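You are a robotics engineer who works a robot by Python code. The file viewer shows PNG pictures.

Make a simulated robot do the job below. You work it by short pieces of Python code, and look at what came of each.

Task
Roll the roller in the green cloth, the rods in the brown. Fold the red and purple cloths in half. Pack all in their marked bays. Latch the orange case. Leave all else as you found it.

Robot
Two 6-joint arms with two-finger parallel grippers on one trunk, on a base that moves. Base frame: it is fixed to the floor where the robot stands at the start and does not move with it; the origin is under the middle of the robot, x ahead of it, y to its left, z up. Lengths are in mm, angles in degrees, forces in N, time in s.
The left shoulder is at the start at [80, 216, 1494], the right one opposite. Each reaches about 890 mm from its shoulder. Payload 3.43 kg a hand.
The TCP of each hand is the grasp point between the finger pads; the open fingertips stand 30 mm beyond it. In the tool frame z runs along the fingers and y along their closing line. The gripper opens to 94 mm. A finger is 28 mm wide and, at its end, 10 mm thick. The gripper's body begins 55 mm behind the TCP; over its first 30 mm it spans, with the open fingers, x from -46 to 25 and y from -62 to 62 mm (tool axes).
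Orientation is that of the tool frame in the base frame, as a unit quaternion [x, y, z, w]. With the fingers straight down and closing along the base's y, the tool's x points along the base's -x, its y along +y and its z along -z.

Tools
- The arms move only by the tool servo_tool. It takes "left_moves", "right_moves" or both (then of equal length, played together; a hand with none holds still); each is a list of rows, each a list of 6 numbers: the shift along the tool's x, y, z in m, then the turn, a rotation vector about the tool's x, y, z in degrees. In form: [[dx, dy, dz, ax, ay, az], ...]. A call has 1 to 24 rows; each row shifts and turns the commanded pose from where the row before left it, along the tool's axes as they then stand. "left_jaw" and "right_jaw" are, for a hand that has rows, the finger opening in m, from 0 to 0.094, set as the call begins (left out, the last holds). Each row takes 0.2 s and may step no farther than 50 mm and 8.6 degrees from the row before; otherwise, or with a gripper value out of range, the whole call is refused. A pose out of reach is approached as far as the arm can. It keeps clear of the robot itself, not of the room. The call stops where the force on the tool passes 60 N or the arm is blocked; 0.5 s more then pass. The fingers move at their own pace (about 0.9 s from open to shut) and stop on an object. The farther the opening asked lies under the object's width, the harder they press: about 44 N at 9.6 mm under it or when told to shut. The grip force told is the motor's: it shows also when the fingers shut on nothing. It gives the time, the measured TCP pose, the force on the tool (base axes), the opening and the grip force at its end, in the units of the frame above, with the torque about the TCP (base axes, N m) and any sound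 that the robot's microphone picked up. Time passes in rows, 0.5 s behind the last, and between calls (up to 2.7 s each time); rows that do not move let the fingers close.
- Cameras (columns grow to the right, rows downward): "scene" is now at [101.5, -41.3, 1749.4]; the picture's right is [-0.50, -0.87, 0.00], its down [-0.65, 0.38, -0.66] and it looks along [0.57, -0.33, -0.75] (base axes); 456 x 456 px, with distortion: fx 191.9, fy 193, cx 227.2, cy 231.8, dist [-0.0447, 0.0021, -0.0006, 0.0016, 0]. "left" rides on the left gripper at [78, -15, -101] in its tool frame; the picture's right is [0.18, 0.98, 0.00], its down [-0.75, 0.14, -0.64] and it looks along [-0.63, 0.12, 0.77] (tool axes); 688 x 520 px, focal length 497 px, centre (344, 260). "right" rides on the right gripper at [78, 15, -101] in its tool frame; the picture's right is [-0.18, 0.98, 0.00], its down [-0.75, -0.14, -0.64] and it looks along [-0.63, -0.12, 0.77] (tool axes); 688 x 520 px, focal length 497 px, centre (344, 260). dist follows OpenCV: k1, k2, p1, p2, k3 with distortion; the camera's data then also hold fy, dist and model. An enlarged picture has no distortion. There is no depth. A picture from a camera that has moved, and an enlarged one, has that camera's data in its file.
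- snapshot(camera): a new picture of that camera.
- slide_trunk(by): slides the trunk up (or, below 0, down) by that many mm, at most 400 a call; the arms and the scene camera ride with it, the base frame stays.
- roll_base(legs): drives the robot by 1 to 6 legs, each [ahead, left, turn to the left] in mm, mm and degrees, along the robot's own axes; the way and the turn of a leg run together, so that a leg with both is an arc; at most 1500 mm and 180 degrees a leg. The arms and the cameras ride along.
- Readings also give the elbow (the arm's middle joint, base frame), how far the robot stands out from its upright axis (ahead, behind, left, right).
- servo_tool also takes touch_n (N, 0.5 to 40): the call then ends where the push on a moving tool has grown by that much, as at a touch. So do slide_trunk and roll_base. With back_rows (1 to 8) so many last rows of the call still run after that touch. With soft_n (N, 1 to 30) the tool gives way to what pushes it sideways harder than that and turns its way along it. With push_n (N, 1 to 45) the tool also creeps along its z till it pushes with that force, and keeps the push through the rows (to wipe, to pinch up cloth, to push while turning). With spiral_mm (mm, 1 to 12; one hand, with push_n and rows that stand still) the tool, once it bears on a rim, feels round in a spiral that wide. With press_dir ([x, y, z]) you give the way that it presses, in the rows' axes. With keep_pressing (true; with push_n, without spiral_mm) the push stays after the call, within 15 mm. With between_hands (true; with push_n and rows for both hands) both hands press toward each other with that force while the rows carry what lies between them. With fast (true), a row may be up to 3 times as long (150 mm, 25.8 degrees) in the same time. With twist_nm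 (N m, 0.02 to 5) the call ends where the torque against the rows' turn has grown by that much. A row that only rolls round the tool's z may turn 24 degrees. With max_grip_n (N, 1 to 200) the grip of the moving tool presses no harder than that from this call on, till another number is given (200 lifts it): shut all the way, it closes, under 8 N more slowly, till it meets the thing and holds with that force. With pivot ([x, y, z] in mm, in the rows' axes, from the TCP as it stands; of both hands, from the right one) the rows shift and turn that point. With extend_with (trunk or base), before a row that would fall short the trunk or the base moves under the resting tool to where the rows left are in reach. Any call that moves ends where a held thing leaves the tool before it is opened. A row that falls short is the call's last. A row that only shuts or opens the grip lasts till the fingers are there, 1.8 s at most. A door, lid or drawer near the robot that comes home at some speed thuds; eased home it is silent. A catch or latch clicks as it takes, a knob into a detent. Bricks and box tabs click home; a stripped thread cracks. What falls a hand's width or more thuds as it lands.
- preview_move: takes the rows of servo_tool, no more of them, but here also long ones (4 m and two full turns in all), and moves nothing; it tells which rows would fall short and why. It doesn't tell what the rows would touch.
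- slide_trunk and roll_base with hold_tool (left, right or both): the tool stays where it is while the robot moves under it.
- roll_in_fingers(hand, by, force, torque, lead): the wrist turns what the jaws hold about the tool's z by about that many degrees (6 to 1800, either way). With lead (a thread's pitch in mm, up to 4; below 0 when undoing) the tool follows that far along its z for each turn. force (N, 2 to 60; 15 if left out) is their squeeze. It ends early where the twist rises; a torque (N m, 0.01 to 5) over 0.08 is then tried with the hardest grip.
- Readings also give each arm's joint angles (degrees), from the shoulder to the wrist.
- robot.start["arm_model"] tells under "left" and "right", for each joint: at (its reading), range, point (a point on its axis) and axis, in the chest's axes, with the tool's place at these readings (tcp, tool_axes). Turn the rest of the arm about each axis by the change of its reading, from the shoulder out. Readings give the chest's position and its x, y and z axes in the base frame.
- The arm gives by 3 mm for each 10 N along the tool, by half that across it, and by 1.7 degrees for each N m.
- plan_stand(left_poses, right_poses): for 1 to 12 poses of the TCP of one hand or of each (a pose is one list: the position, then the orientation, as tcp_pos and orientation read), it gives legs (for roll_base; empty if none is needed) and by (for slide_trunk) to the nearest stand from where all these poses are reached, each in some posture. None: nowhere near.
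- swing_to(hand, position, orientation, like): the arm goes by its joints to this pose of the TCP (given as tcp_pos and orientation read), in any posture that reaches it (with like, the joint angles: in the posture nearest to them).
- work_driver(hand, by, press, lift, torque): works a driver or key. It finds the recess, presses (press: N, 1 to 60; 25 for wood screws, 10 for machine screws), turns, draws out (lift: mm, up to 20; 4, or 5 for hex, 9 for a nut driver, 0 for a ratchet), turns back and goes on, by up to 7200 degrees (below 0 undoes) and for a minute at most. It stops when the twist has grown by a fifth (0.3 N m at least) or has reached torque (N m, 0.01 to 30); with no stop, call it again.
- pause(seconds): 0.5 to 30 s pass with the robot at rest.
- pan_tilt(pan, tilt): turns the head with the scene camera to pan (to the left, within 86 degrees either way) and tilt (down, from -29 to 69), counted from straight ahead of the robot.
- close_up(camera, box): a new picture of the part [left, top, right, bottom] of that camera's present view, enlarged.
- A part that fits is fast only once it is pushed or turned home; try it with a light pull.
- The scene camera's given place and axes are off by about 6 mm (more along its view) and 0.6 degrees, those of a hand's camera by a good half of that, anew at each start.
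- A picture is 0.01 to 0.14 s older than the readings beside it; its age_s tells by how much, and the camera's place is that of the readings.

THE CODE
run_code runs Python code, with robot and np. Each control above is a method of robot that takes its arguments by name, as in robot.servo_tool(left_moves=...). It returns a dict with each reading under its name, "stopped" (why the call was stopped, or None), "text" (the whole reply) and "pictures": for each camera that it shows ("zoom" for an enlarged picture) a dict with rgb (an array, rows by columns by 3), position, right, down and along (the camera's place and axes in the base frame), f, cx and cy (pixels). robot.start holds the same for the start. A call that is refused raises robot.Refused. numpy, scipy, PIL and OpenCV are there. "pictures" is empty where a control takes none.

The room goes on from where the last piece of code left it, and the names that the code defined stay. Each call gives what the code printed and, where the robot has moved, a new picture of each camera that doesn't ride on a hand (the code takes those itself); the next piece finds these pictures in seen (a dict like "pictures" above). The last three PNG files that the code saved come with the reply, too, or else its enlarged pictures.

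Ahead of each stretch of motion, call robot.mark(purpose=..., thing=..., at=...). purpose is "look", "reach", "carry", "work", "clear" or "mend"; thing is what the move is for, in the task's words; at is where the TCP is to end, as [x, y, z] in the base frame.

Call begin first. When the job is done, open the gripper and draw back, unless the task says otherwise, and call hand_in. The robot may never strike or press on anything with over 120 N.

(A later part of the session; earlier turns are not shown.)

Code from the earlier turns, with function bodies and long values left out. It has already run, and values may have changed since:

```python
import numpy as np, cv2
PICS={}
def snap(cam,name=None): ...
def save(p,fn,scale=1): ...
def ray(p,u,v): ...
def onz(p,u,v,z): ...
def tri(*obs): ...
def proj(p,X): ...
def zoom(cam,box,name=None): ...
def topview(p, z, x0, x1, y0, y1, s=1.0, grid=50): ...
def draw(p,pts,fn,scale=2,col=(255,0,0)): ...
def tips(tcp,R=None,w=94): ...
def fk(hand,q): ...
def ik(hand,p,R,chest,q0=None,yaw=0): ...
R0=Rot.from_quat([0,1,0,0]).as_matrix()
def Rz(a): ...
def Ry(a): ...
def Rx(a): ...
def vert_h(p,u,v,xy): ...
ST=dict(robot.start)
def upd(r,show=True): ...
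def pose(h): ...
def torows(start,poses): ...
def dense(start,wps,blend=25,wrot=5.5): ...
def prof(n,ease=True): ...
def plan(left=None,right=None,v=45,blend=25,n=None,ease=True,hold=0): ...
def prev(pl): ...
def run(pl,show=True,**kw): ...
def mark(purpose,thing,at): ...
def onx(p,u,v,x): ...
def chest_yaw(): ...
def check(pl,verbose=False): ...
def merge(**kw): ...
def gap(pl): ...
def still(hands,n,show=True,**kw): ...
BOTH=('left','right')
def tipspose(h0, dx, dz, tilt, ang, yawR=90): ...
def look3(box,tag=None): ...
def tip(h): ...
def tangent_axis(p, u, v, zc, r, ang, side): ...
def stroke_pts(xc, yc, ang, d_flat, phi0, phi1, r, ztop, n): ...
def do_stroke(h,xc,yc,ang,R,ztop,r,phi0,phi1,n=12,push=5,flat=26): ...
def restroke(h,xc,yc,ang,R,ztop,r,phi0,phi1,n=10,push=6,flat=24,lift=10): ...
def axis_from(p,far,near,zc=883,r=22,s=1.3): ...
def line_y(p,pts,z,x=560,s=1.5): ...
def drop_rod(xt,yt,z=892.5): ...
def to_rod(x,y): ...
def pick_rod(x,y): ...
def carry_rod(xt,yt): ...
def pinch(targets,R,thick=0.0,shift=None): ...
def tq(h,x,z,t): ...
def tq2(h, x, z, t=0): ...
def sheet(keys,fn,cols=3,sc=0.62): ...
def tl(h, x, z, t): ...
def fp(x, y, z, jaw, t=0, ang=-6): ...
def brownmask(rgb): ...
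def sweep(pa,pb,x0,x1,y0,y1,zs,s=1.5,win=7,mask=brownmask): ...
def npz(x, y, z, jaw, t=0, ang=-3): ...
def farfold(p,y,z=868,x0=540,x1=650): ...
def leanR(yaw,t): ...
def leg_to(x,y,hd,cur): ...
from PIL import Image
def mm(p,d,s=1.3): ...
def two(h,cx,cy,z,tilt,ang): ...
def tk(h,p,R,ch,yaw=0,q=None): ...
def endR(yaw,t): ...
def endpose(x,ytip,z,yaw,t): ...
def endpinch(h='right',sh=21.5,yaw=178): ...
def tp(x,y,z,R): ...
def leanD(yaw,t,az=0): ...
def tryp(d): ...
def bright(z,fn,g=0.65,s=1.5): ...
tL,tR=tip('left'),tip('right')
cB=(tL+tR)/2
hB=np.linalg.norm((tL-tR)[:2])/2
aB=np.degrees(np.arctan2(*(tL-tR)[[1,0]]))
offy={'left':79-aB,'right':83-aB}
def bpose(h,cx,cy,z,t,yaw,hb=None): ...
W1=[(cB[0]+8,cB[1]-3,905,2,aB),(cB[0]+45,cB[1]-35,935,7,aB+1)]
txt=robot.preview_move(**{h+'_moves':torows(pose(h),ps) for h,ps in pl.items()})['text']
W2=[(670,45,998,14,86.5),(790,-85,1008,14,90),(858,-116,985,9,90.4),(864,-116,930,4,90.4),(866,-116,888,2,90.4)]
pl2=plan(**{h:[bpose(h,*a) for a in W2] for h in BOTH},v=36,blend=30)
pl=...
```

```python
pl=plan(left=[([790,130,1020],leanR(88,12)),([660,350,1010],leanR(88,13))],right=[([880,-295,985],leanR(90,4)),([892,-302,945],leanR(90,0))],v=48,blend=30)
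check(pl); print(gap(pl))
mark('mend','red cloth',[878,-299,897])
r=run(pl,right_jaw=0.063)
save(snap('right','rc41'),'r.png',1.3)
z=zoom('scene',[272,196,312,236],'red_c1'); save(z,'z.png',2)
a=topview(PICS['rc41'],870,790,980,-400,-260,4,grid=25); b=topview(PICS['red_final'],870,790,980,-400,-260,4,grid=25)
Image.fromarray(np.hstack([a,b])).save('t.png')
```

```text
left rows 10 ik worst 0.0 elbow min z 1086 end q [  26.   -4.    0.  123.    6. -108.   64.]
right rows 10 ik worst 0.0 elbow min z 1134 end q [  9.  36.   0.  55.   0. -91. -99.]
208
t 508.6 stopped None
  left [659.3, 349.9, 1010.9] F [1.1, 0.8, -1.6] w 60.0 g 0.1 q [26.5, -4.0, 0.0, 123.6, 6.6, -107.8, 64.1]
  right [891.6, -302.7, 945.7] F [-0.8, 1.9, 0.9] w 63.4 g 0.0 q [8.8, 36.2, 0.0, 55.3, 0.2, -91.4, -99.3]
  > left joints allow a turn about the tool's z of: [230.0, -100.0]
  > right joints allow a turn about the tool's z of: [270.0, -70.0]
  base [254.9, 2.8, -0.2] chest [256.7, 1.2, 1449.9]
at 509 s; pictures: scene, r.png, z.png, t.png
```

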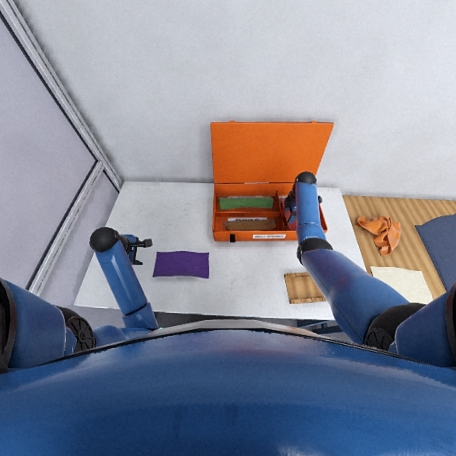

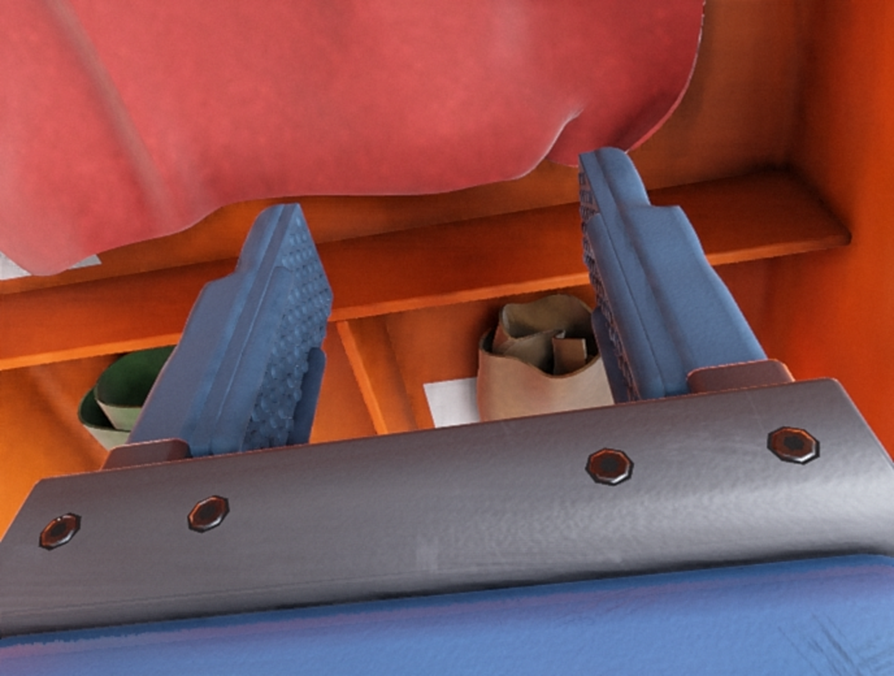

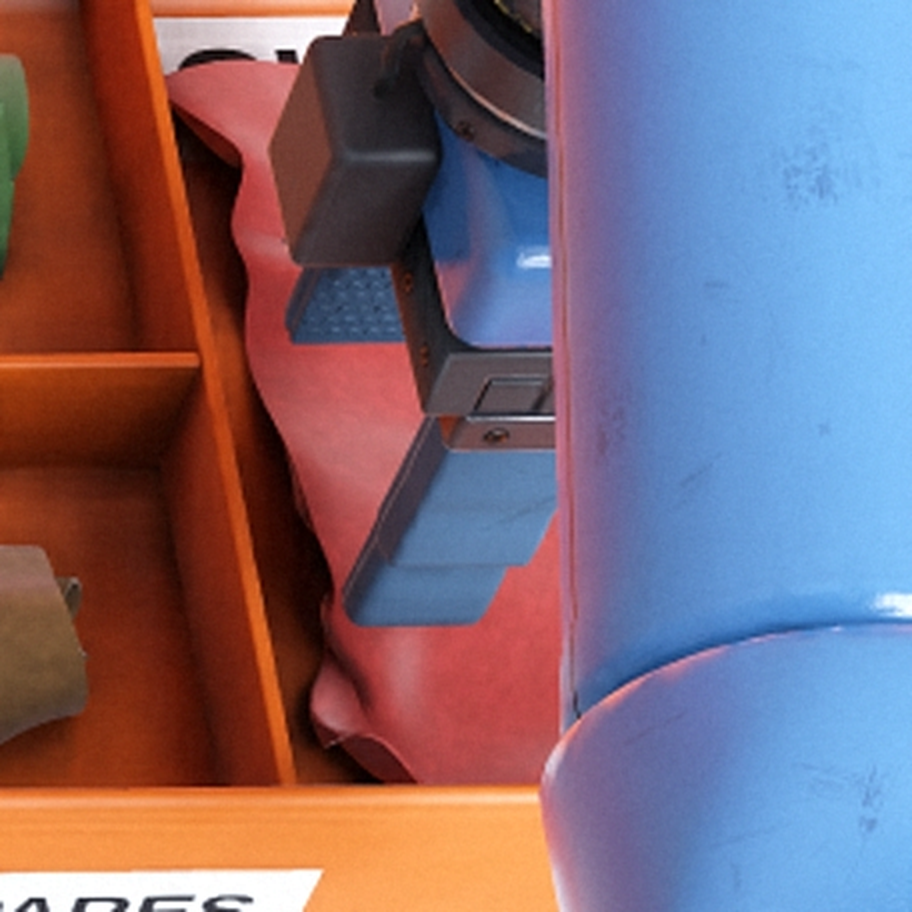

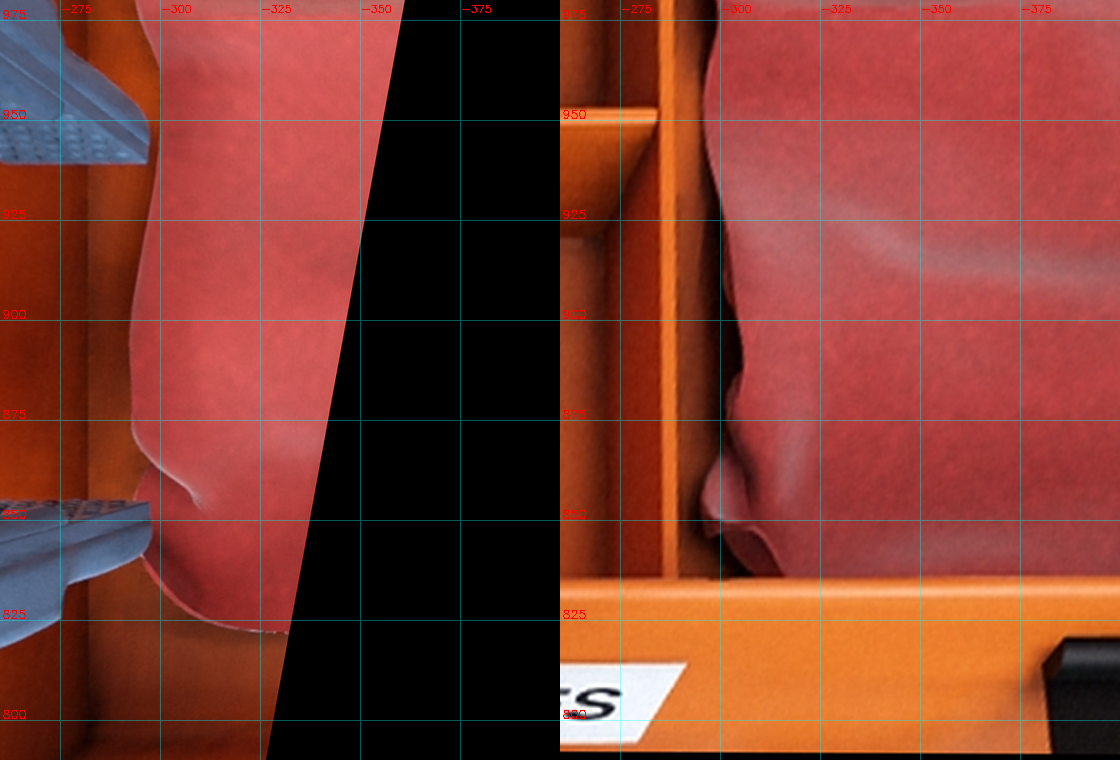

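```python
Rv=leanR(90,0)
r=run(plan(right=[tp(890,-299,868,Rv)],n=3),show=False)
r=still(['right'],3,push_n=9,show=False); t0=tip('right'); print(t0,r['right_force'],r['right_torque'])
save(snap('right','rc42'),'l.png',1.3)
r=run({'right':[tp(t0[0]-15.5*k,t0[1],t0[2],Rv) for k in (0.5,1,1)]},push_n=9,right_jaw=0.094); print(tip('right'))
save(snap('right','rc43'),'r.png',1.3)
z=zoom('scene',[272,188,322,238],'red_c2'); save(z,'z.png',2)
```

```text
[ 889.9 -298.5  867.5] [-1.2, 1.0, 8.4] [-0.25, 0.15, 0.06]
t 511.5 stopped None
  left [658.5, 351.1, 1011.0] F [1.5, 0.8, -2.2] w 60.0 g 0.0 q [26.5, -3.9, 0.0, 123.5, 6.5, -107.7, 64.1]
  right [875.5, -298.1, 896.9] F [2.2, 1.9, 5.4] w 94.0 g 0.0 q [8.5, 34.3, 0.0, 49.7, -0.1, -83.9, -98.5]
  > right joints allow a turn about the tool's z of: [270.0, -70.0]
  base [254.8, 2.8, -0.2] chest [255.2, 1.7, 1449.8]
[ 875.6 -298.1  866.9]
at 512 s; pictures: scene, l.png, r.png, z.png
```

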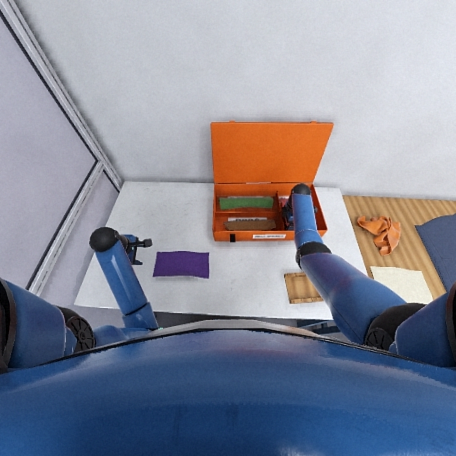

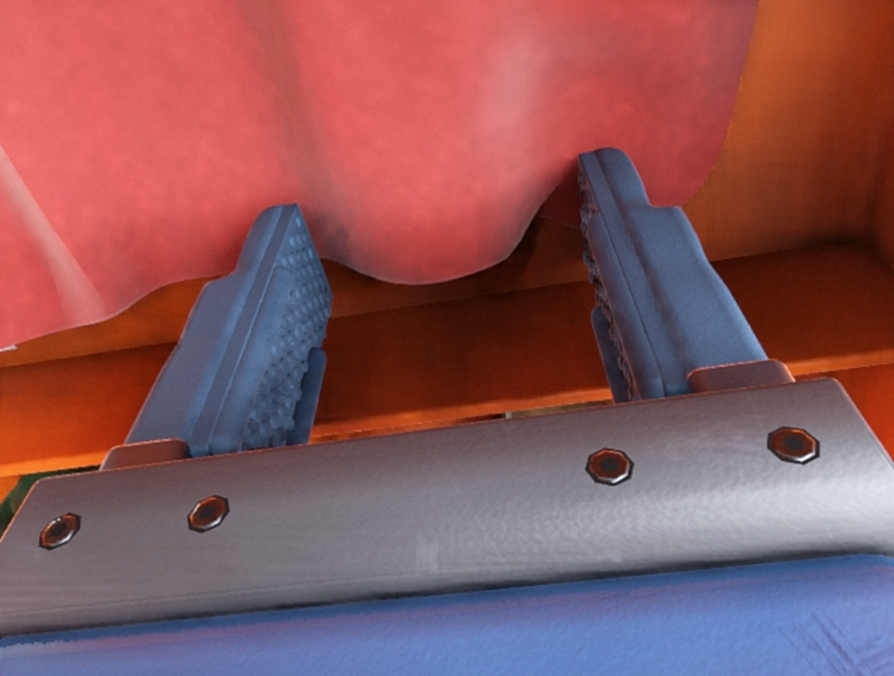

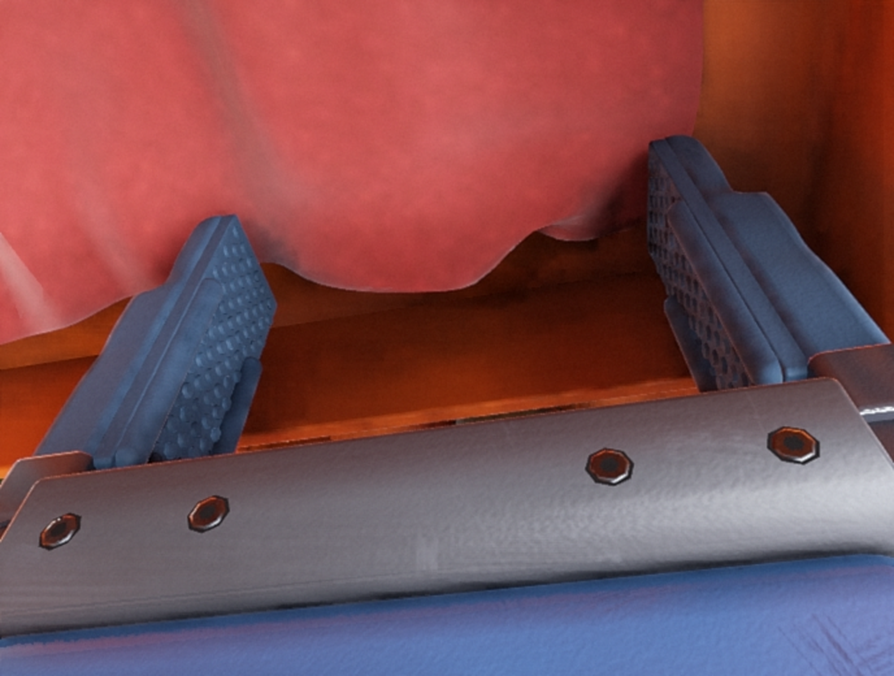

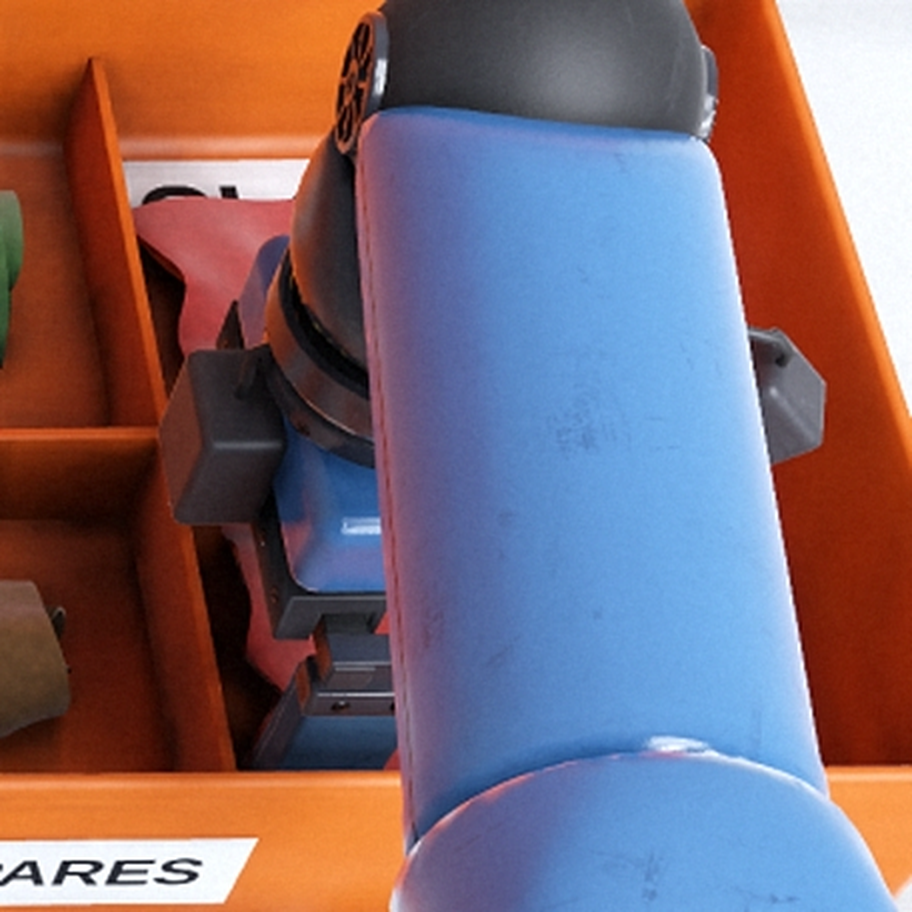

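```python
mark('reach','purple cloth',[667,110,892])
pl=plan(right=[tp(876,-300,905,Rv),tp(870,-290,985,leanD(95,8,0)),tp(790,-130,995,leanD(125,12,12))],v=45,blend=25)
check(pl); r=run(pl,right_jaw=0.064)
z=zoom('scene',[272,188,322,238],'red_c3'); save(z,'z.png',2)
Image.fromarray(np.hstack([topview(PICS['red_final'],870,780,1070,-460,-260,3,grid=25),topview(z,870,780,1070,-460,-260,3,grid=25)])).save('t.png')
```

```text
right rows 8 ik worst 0.0 elbow min z 1106 end q [ -11.   13.    0.  105.    0. -107. -115.]
t 513.5 stopped None
  left [659.7, 351.0, 1010.6] F [1.1, 0.5, -2.1] w 60.0 g 0.1 q [26.5, -3.9, 0.0, 123.5, 6.5, -107.7, 64.1]
  right [783.5, -131.2, 1022.8] F [1.0, 0.5, 1.4] w 64.1 g 0.2 q [-10.7, 13.0, 0.0, 105.5, 0.3, -106.9, -114.4]
  > right joints allow a turn about the tool's z of: [280.0, -50.0]
  base [254.9, 2.8, -0.2] chest [256.9, 1.6, 1449.9]
at 514 s; pictures: scene, z.png, t.png
```

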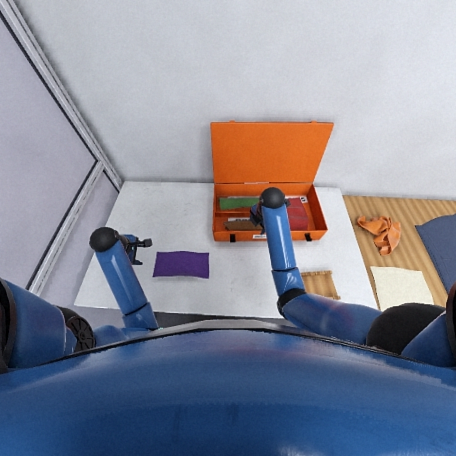

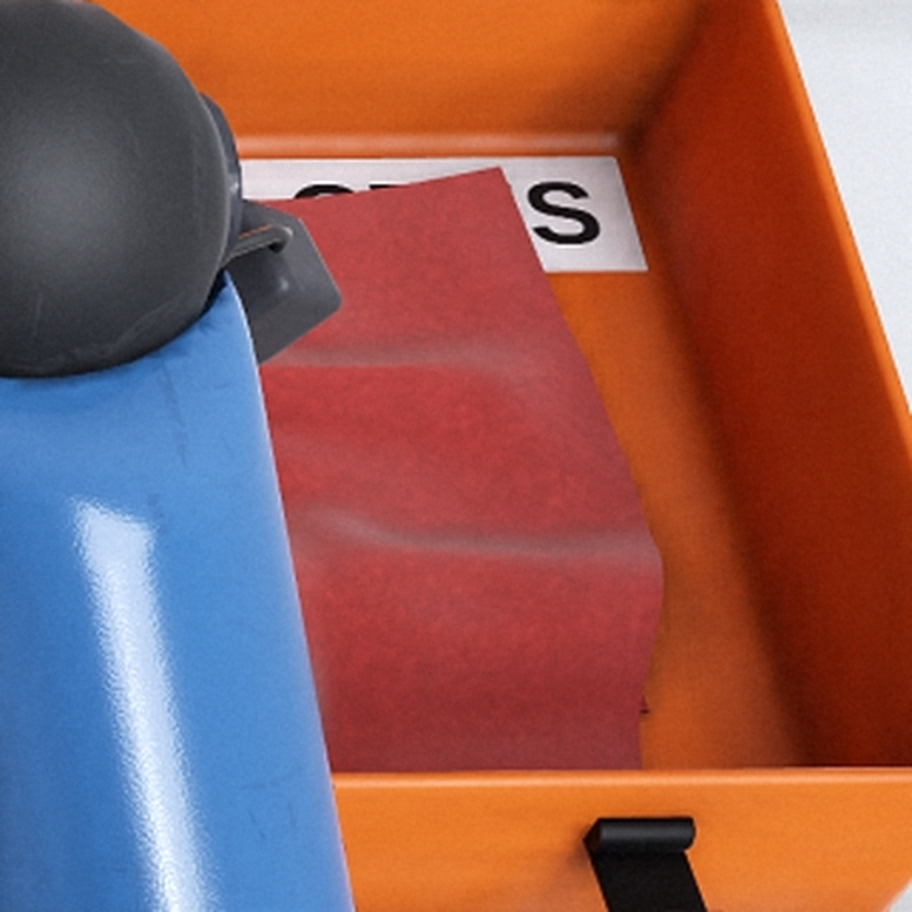

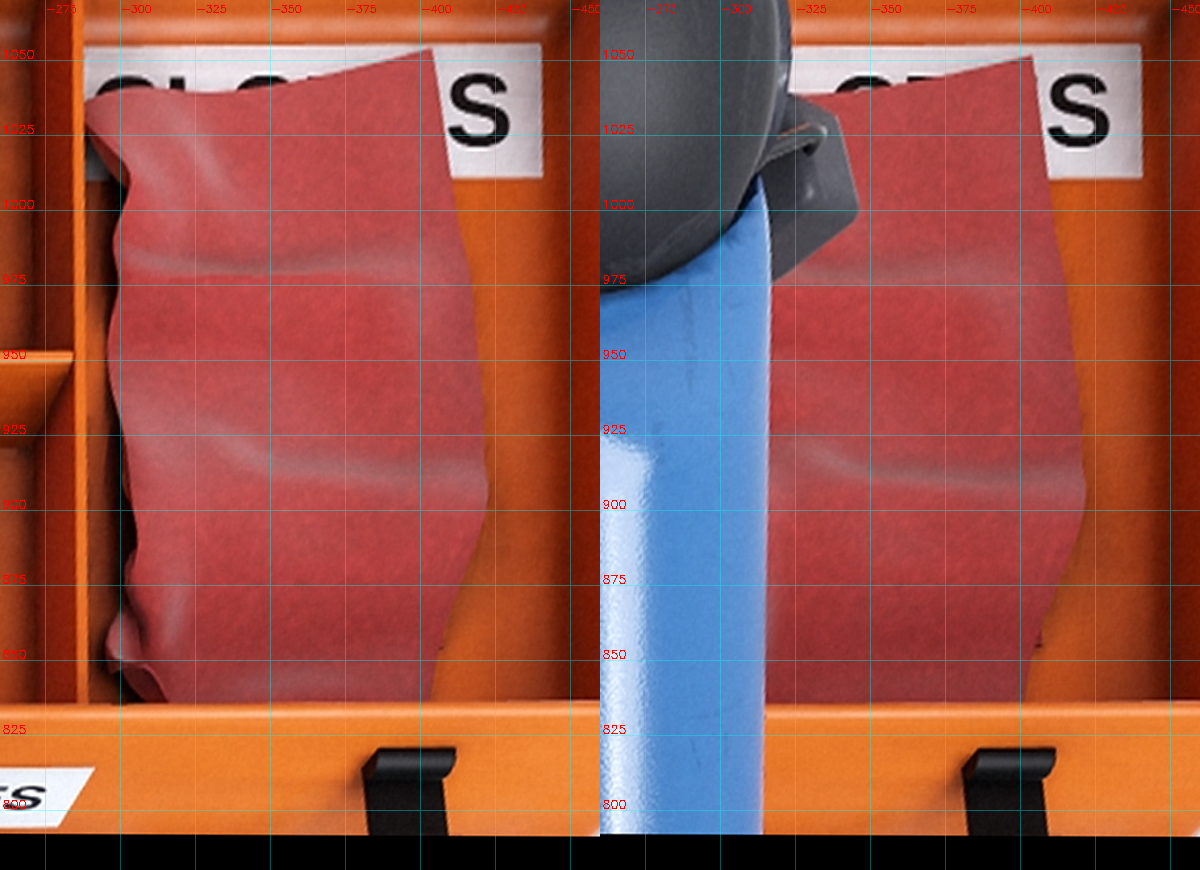

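```python
mark('mend','red cloth',[828,-385,897])
cur=np.array([*ST['chest position'][:2],chest_yaw()])
r=upd(robot.roll_base(legs=[leg_to(292,-122,0,cur)]))
pl=plan(left=[([640,345,1005],leanR(90,13))],right=[tp(850,-370,985,leanD(95,2,0)),tp(838,-388,925,leanR(90,-10))],v=45,blend=25)
check(pl)
txt=robot.preview_move(**{h+'_moves':torows(pose(h),ps) for h,ps in pl.items()})['text']; print(txt[:300])
if 'every row' in txt:
    r=run(pl,right_jaw=0.013)
    save(snap('right','rc44'),'r.png',1.3)
    Image.fromarray(topview(PICS['rc44'],868,790,980,-450,-280,4,grid=25)).save('t.png')
```

```text
t 515.4 stopped None
  left [694.4, 228.7, 1011.3] F [0.4, 2.1, -1.6] w 60.0 g 0.0 q [26.5, -3.9, 0.0, 123.6, 6.5, -107.8, 64.1]
  right [820.2, -253.4, 1022.1] F [0.2, 1.3, 2.5] w 64.1 g 0.1 q [-10.5, 12.9, 0.0, 105.5, 0.5, -106.7, -114.4]
  base [293.7, -118.9, -0.0] chest [293.0, -122.3, 1449.9]
left rows 7 ik worst 0.0 elbow min z 1086 end q [  49.    0.    0.  118.   10. -109.   45.]
right rows 7 ik worst 0.0 elbow min z 1107 end q [   6.   26.    0.   74.   -1. -110.  -96.]
every row is in reach
t 517.9 stopped None
  left [639.4, 345.7, 1005.3] F [1.6, 0.5, -1.8] w 60.0 g 0.1 q [48.8, -0.1, 0.0, 118.3, 10.5, -109.2, 45.3]
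  right [843.0, -387.3, 954.9] F [-1.9, 1.4, 0.3] w 13.1 g 0.1 q [5.7, 25.6, 0.0, 74.3, -1.0, -109.8, -96.0]
  > left joints allow a turn about the tool's z of: [210.0, -120.0]
  > right joints allow a turn about the tool's z of: [260.0, -70.0]
  base [293.6, -118.4, 0.1] chest [292.4, -120.6, 1449.9]
at 518 s; pictures: scene, r.png, t.png
```

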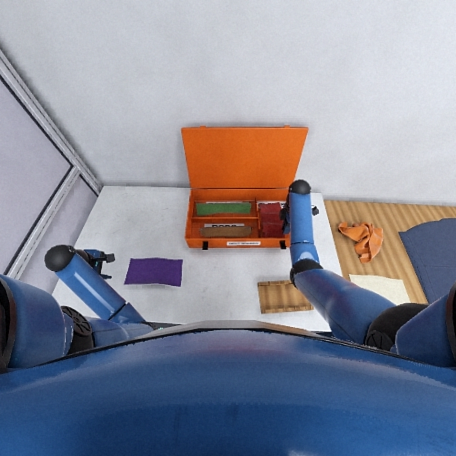

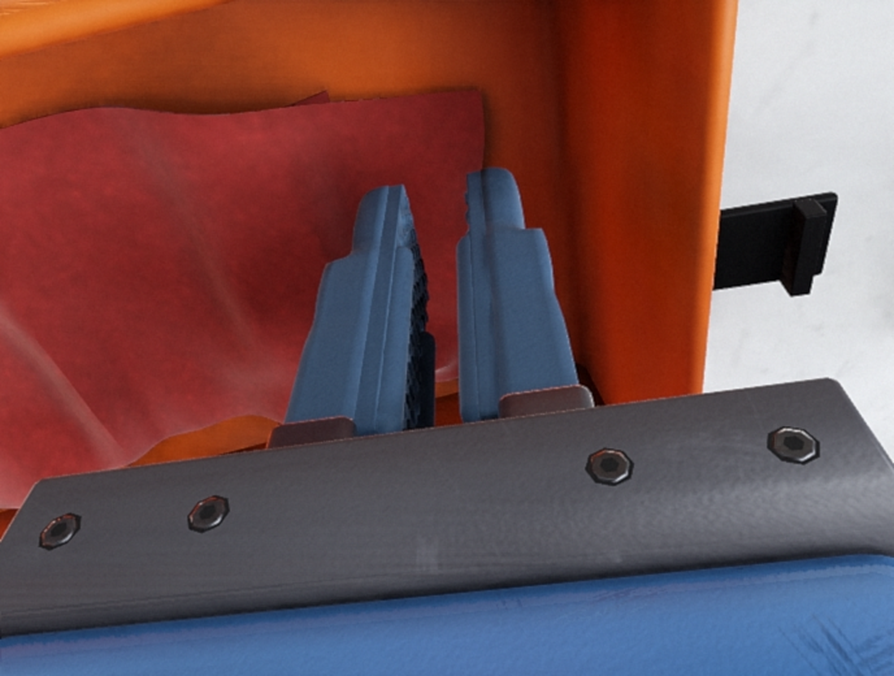

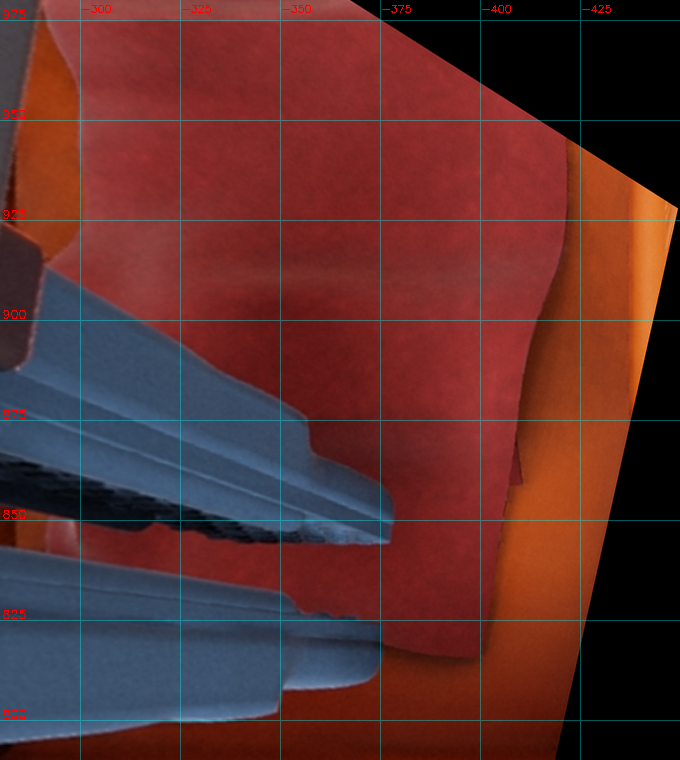

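```python
lines={'rc44':[(738,0),(703,392)],'rc25':[(777,0),(735,280)],'rc40':[(819,0),(761,358)],'lc22':[(609,0),(528,300)],'lc40':[(863,0),(697,315)]}
from scipy.optimize import least_squares
def res(v):
    x0,z0,a=v; out=[]
    for k,pts in lines.items():
        for u,w in pts:
            o,d=ray(PICS[k],u/1.3,w/1.3)
            P=np.array([x0,-200,z0]); e=np.array([-np.sin(np.radians(a)),np.cos(np.radians(a)),0])
            n=np.cross(d,e); n/=np.linalg.norm(n); out.append((P-o)@n)
    return out
s=least_squares(res,[788,955,0.4]); print(s.x,np.round(s.fun,1))
for k in lines: print(k,PICS[k]['position'])
# right latch: rib top corners and plate corners
for k,(a,b) in {'rib_top_outer_right':((827,207),(884,120)),'rib_top_outer_left':((810,294),(858,208)),'rib_top_inner_left':((790,295),(839,209))}.items():
    X,e=tri((PICS['rc44'],a[0]/1.3,a[1]/1.3),(PICS['rc25'],b[0]/1.3,b[1]/1.3)); print(k,X.round(1),e)
bright(zoom('right',[530,130,670,240],'latchR_b'),'r.png',0.5)
```

```text
[785.8 952.2   0.2] [ 0.3  0.3 -0.1  0.3 -0.7 -0.7  0.8 -0.2  0.4 -0.4]
rc44 [ 846.3 -466.4 1057.1]
rc25 [ 838.6 -451.3 1095.5]
rc40 [ 827.3 -320.2 1098.8]
lc22 [ 785.1  -67.8 1131.2]
lc40 [ 844.7  -58.6 1100.4]
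rib_top_outer_right [ 750.  -376.5  935.6] [0.8, 0.8]
rib_top_outer_left [ 752.6 -354.6  939.6] [0.6, 0.6]
rib_top_inner_left [ 755.5 -352.7  936. ] [0.6, 0.6]
at 518 s; pictures: r.png
```

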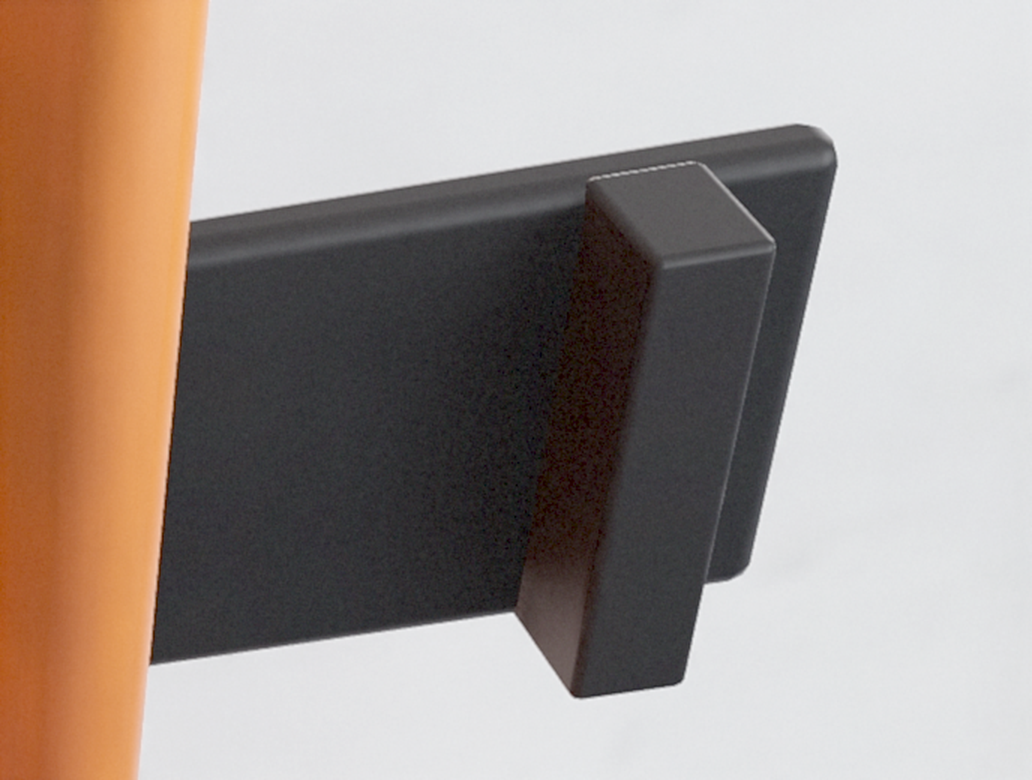

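```python
Ra=leanR(90,-10)
r=run(plan(right=[tp(820,-383,885,Ra),tp(819,-383,868.5,Ra)],n=3),show=False)
r=still(['right'],3,push_n=7,show=False); t0=tip('right'); print(t0,r['right_force'])
pl={'right':[tp(t0[0]+64*k,t0[1],t0[2]+1.5*min(1,2*k),leanR(90,-10+3*k)) for k in (0.2,0.45,0.7,0.9,1)]}
check(pl); r=run(pl,push_n=7); print(tip('right'))
save(snap('right','rc45'),'r.png',1.3)
Image.fromarray(topview(PICS['rc45'],868,790,980,-450,-280,4,grid=25)).save('t.png')
save(zoom('scene',[250,195,295,240],'red_d1'),'z.png',2)
```

```text
[ 819.5 -382.6  869.5] [-0.1, 1.5, 6.9]
right rows 5 ik worst 0.0 elbow min z 1136 end q [  5.  33.   0.  52.  -1. -92. -95.]
t 521.2 stopped None
  left [638.3, 346.1, 1005.2] F [1.3, 0.4, -0.9] w 60.0 g 0.1 q [48.8, -0.1, 0.0, 118.2, 10.5, -109.1, 45.3]
  right [884.5, -382.4, 898.4] F [-5.4, 1.1, 7.0] w 12.5 g 0.1 q [4.8, 33.0, 0.0, 51.8, -0.8, -92.1, -94.7]
  > right joints allow a turn about the tool's z of: [260.0, -70.0]
  base [293.6, -118.4, 0.1] chest [290.3, -120.0, 1449.8]
[ 880.7 -382.5  868.6]
at 521 s; pictures: scene, r.png, t.png, z.png
```

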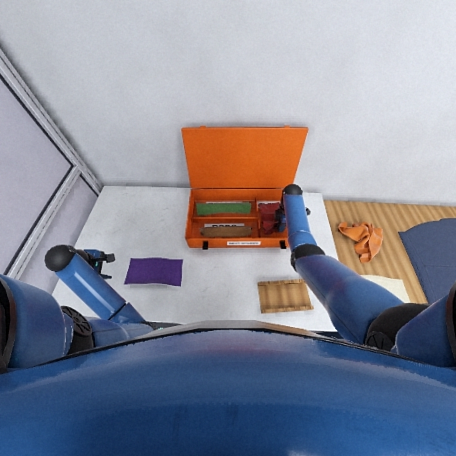

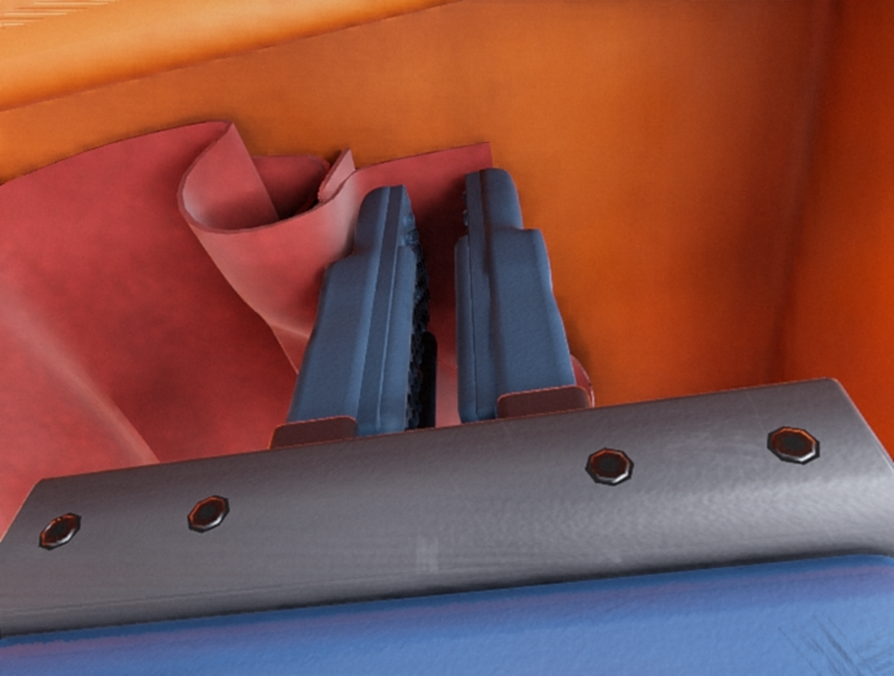

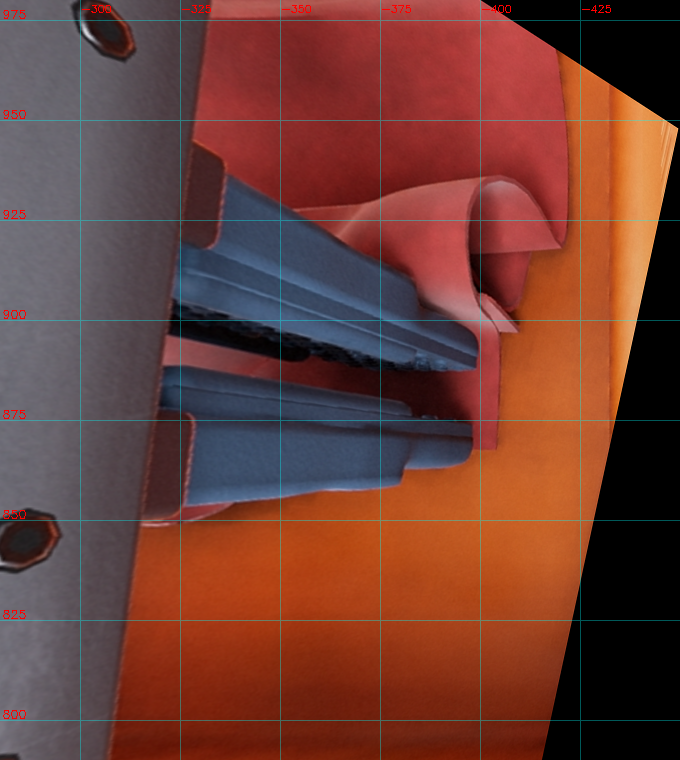

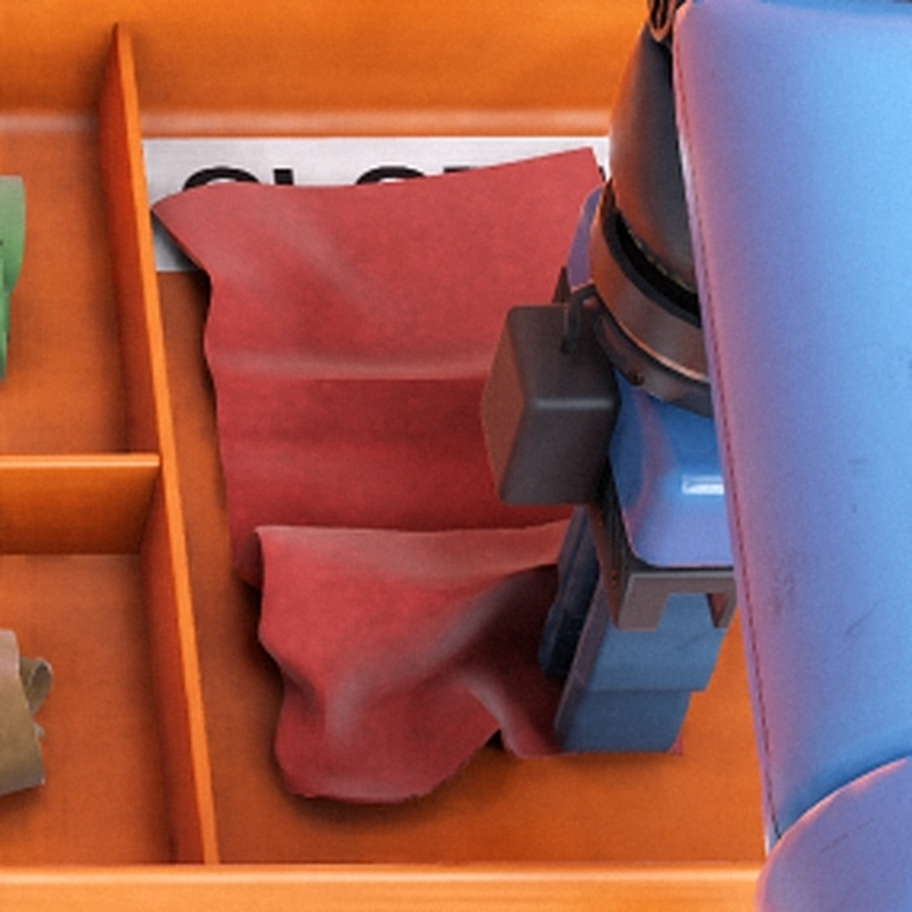

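```python
bright(zoom('right',[120,70,320,230],'loop1'),'r.png',0.7,1.6)
```

```text
at 521 s; pictures: r.png
```

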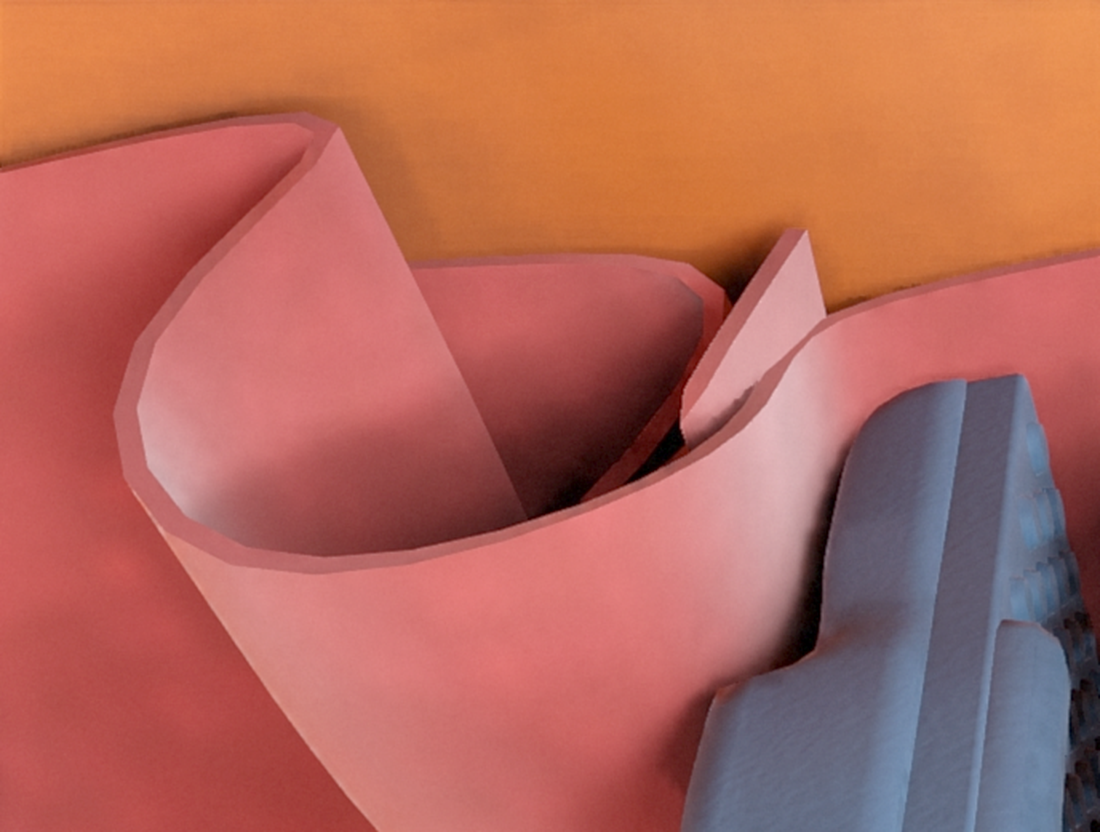

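```python
t0=tip('right')
pl={'right':[tp(t0[0]-55*k,t0[1],t0[2],leanR(90,-7-3*k)) for k in (0.2,0.45,0.7,0.9,1)]}
r=run(pl,push_n=7,show=False); print(tip('right'))
t0=tip('right')
r=run(plan(right=[tp(t0[0]+1,t0[1],895,Ra),tp(868,-388,912,leanR(90,-5))],v=30,blend=12))
save(snap('right','rc46'),'r.png',1.3)
Image.fromarray(topview(PICS['rc46'],868,790,980,-450,-280,4,grid=25)).save('t.png')
save(zoom('scene',[250,195,295,240],'red_d2'),'z.png',2)
```

```text
[ 830.8 -382.5  869.3]
t 524.2 stopped None
  left [640.0, 345.8, 1004.6] F [0.4, 1.0, -1.0] w 60.0 g 0.1 q [48.7, -0.1, 0.0, 118.2, 10.5, -109.1, 45.4]
  right [868.6, -388.4, 939.0] F [-0.1, 1.5, 0.8] w 13.1 g 0.0 q [5.8, 27.6, 0.0, 68.6, -0.4, -102.1, -96.3]
  > right joints allow a turn about the tool's z of: [260.0, -70.0]
  base [293.6, -118.4, 0.1] chest [292.7, -120.4, 1449.9]
at 524 s; pictures: scene, r.png, t.png, z.png
```

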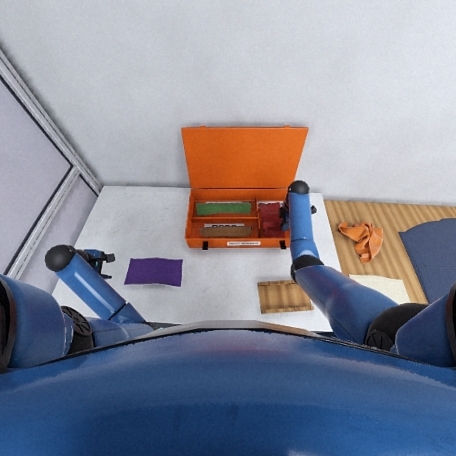

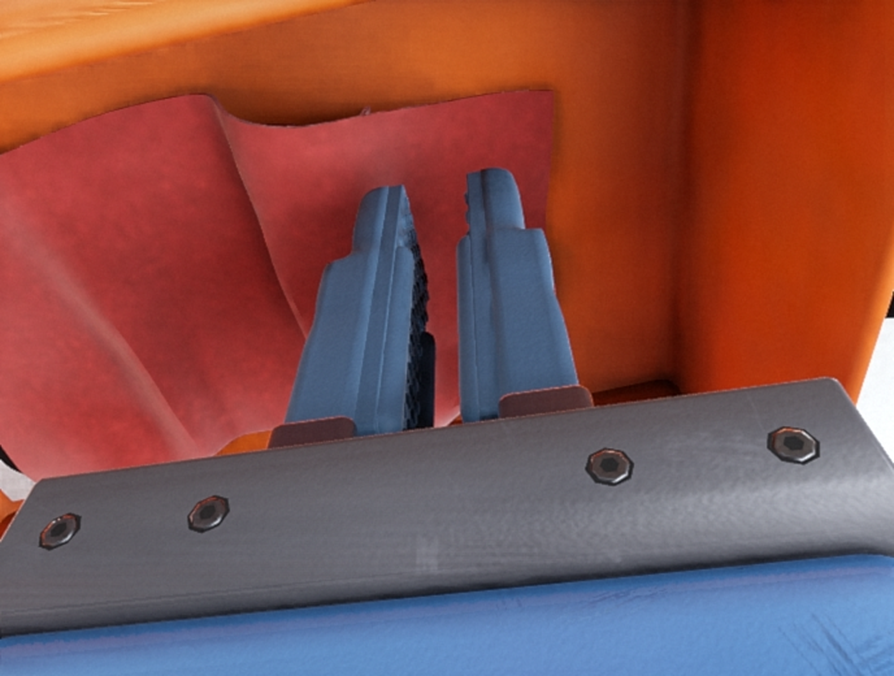

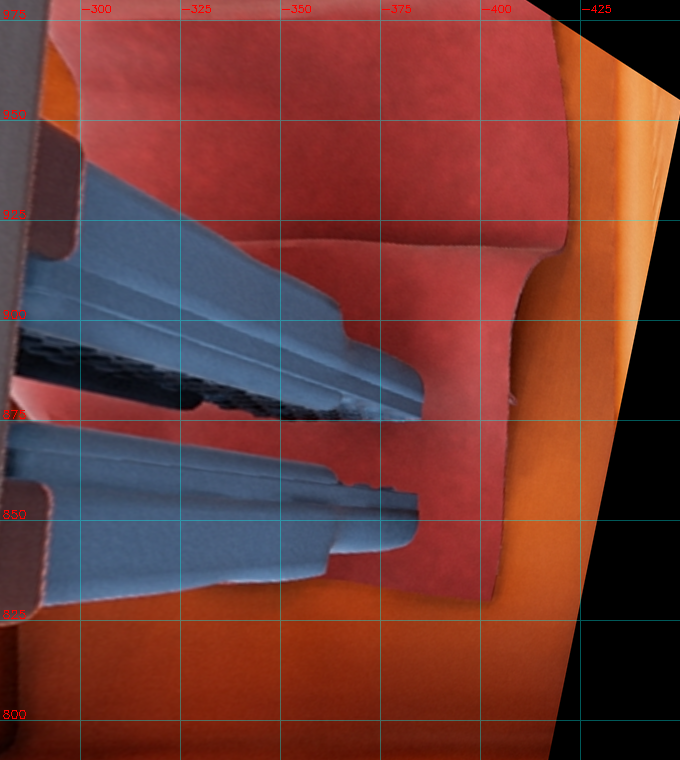

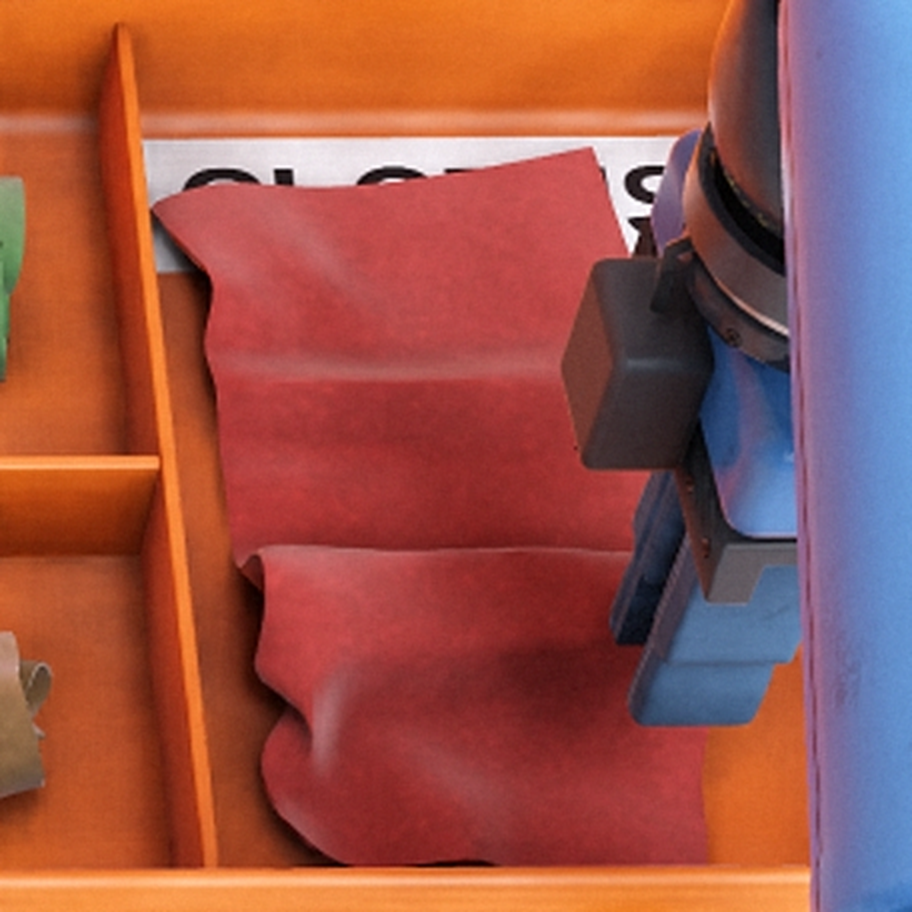

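```python
p=PICS['rc46']; P,R=pose('right')
def toolpt(u,v,xt):
    o,d=ray(p,u/1.3,v/1.3); o=R.T@(o-P); d=R.T@d; return (o+d*(xt-o[0])/d[0]).round(1)
for nm,(u,v) in {'bar_l':(40,478),'bar_r':(835,378),'bar_l2':(0,545),'bar_r2':(893,470),'blue_l':(0,637),'blue_r':(880,556)}.items():
    print(nm,[toolpt(u,v,xt) for xt in (20,25)])
bright(zoom('right',[150,60,330,200],'loop2'),'r.png',0.7,1.6)
```

```text
bar_l [array([ 20. , -52.3, -46.7]), array([ 25. , -46.6, -51.3])]
bar_r [array([ 20. ,  49.3, -46.9]), array([ 25. ,  46.4, -51.5])]
bar_l2 [array([ 20. , -52.3, -56.9]), array([ 25. , -46.6, -60.6])]
bar_r2 [array([ 20. ,  49. , -60.2]), array([ 25. ,  46.1, -63.7])]
blue_l [array([ 20. , -45.2, -68.8]), array([ 25. , -40.2, -71.6])]
blue_r [array([ 20. ,  43.4, -69.2]), array([ 25. ,  41. , -71.9])]
at 524 s; pictures: r.png
```

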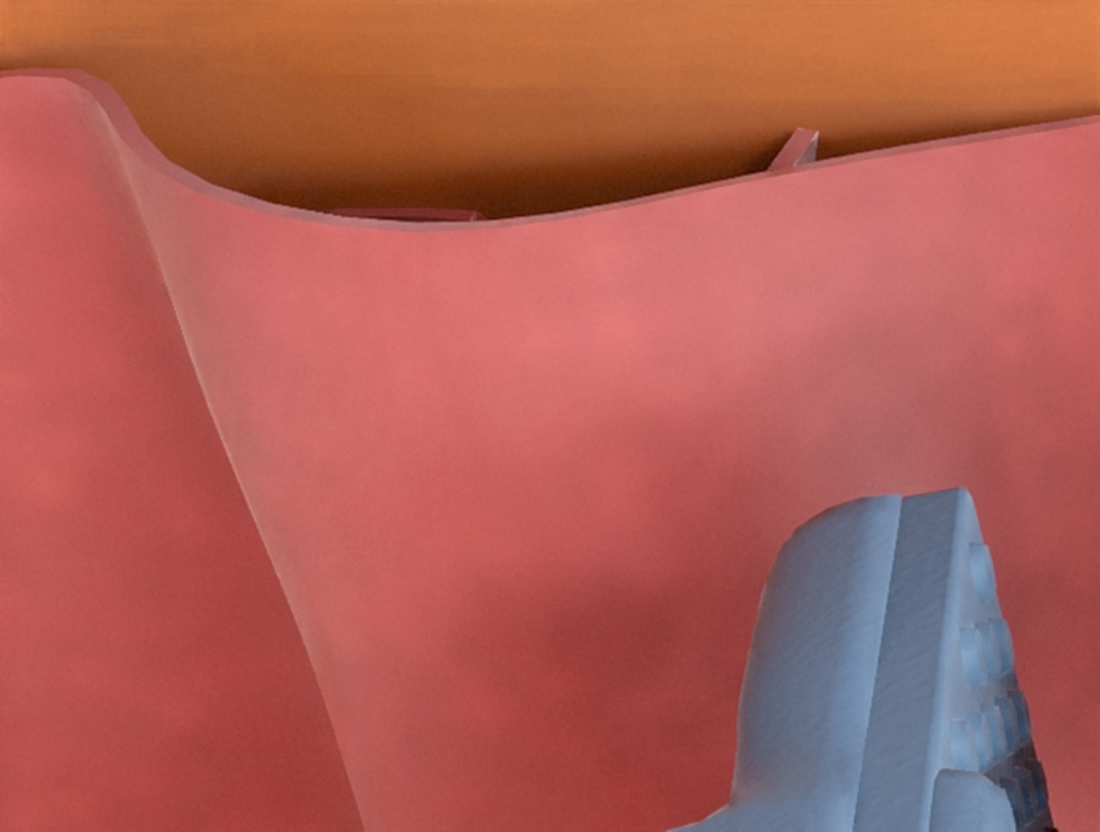

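```python
r=run(plan(right=[tp(832,-388,893,Ra),tp(825,-388,869,Ra)],n=4,blend=15),show=False)
r=still(['right'],2,push_n=7,show=False); t0=tip('right'); print(t0,r['right_force'])
pl={'right':[tp(t0[0]+42*k,t0[1],t0[2],leanR(90,-10+3*k)) for k in (0.25,0.6,0.9,1)]}
r=run(pl,push_n=7,show=False); print(tip('right'))
bright(zoom('right',[120,70,400,290],'loop3'),'l.png',0.7,1.4)
t0=tip('right')
r=run(plan(right=[tp(t0[0]-2,t0[1],895,leanR(90,-5)),tp(882,-388,918,leanR(90,0))],v=25,blend=12),right_jaw=0.026)
save(snap('right','rc47'),'r.png',1.3)
Image.fromarray(topview(PICS['rc47'],868,790,980,-450,-280,4,grid=25)).save('t.png')
```

```text
[ 825.  -387.8  869.5] [-0.7, 2.2, 5.1]
[ 864.1 -387.7  868.6]
t 528.5 stopped None
  left [640.3, 345.8, 1004.6] F [-0.1, 0.7, -0.5] w 60.0 g 0.0 q [48.7, 0.0, 0.0, 118.2, 10.5, -109.1, 45.4]
  right [884.6, -388.9, 944.4] F [-0.1, 0.2, 0.5] w 26.4 g 0.0 q [5.9, 26.6, 0.0, 71.4, 0.1, -98.0, -95.7]
  > right joints allow a turn about the tool's z of: [260.0, -70.0]
  base [290.0, -121.8, -0.0] chest [293.0, -120.4, 1449.9]
at 529 s; pictures: scene, l.png, r.png, t.png
```

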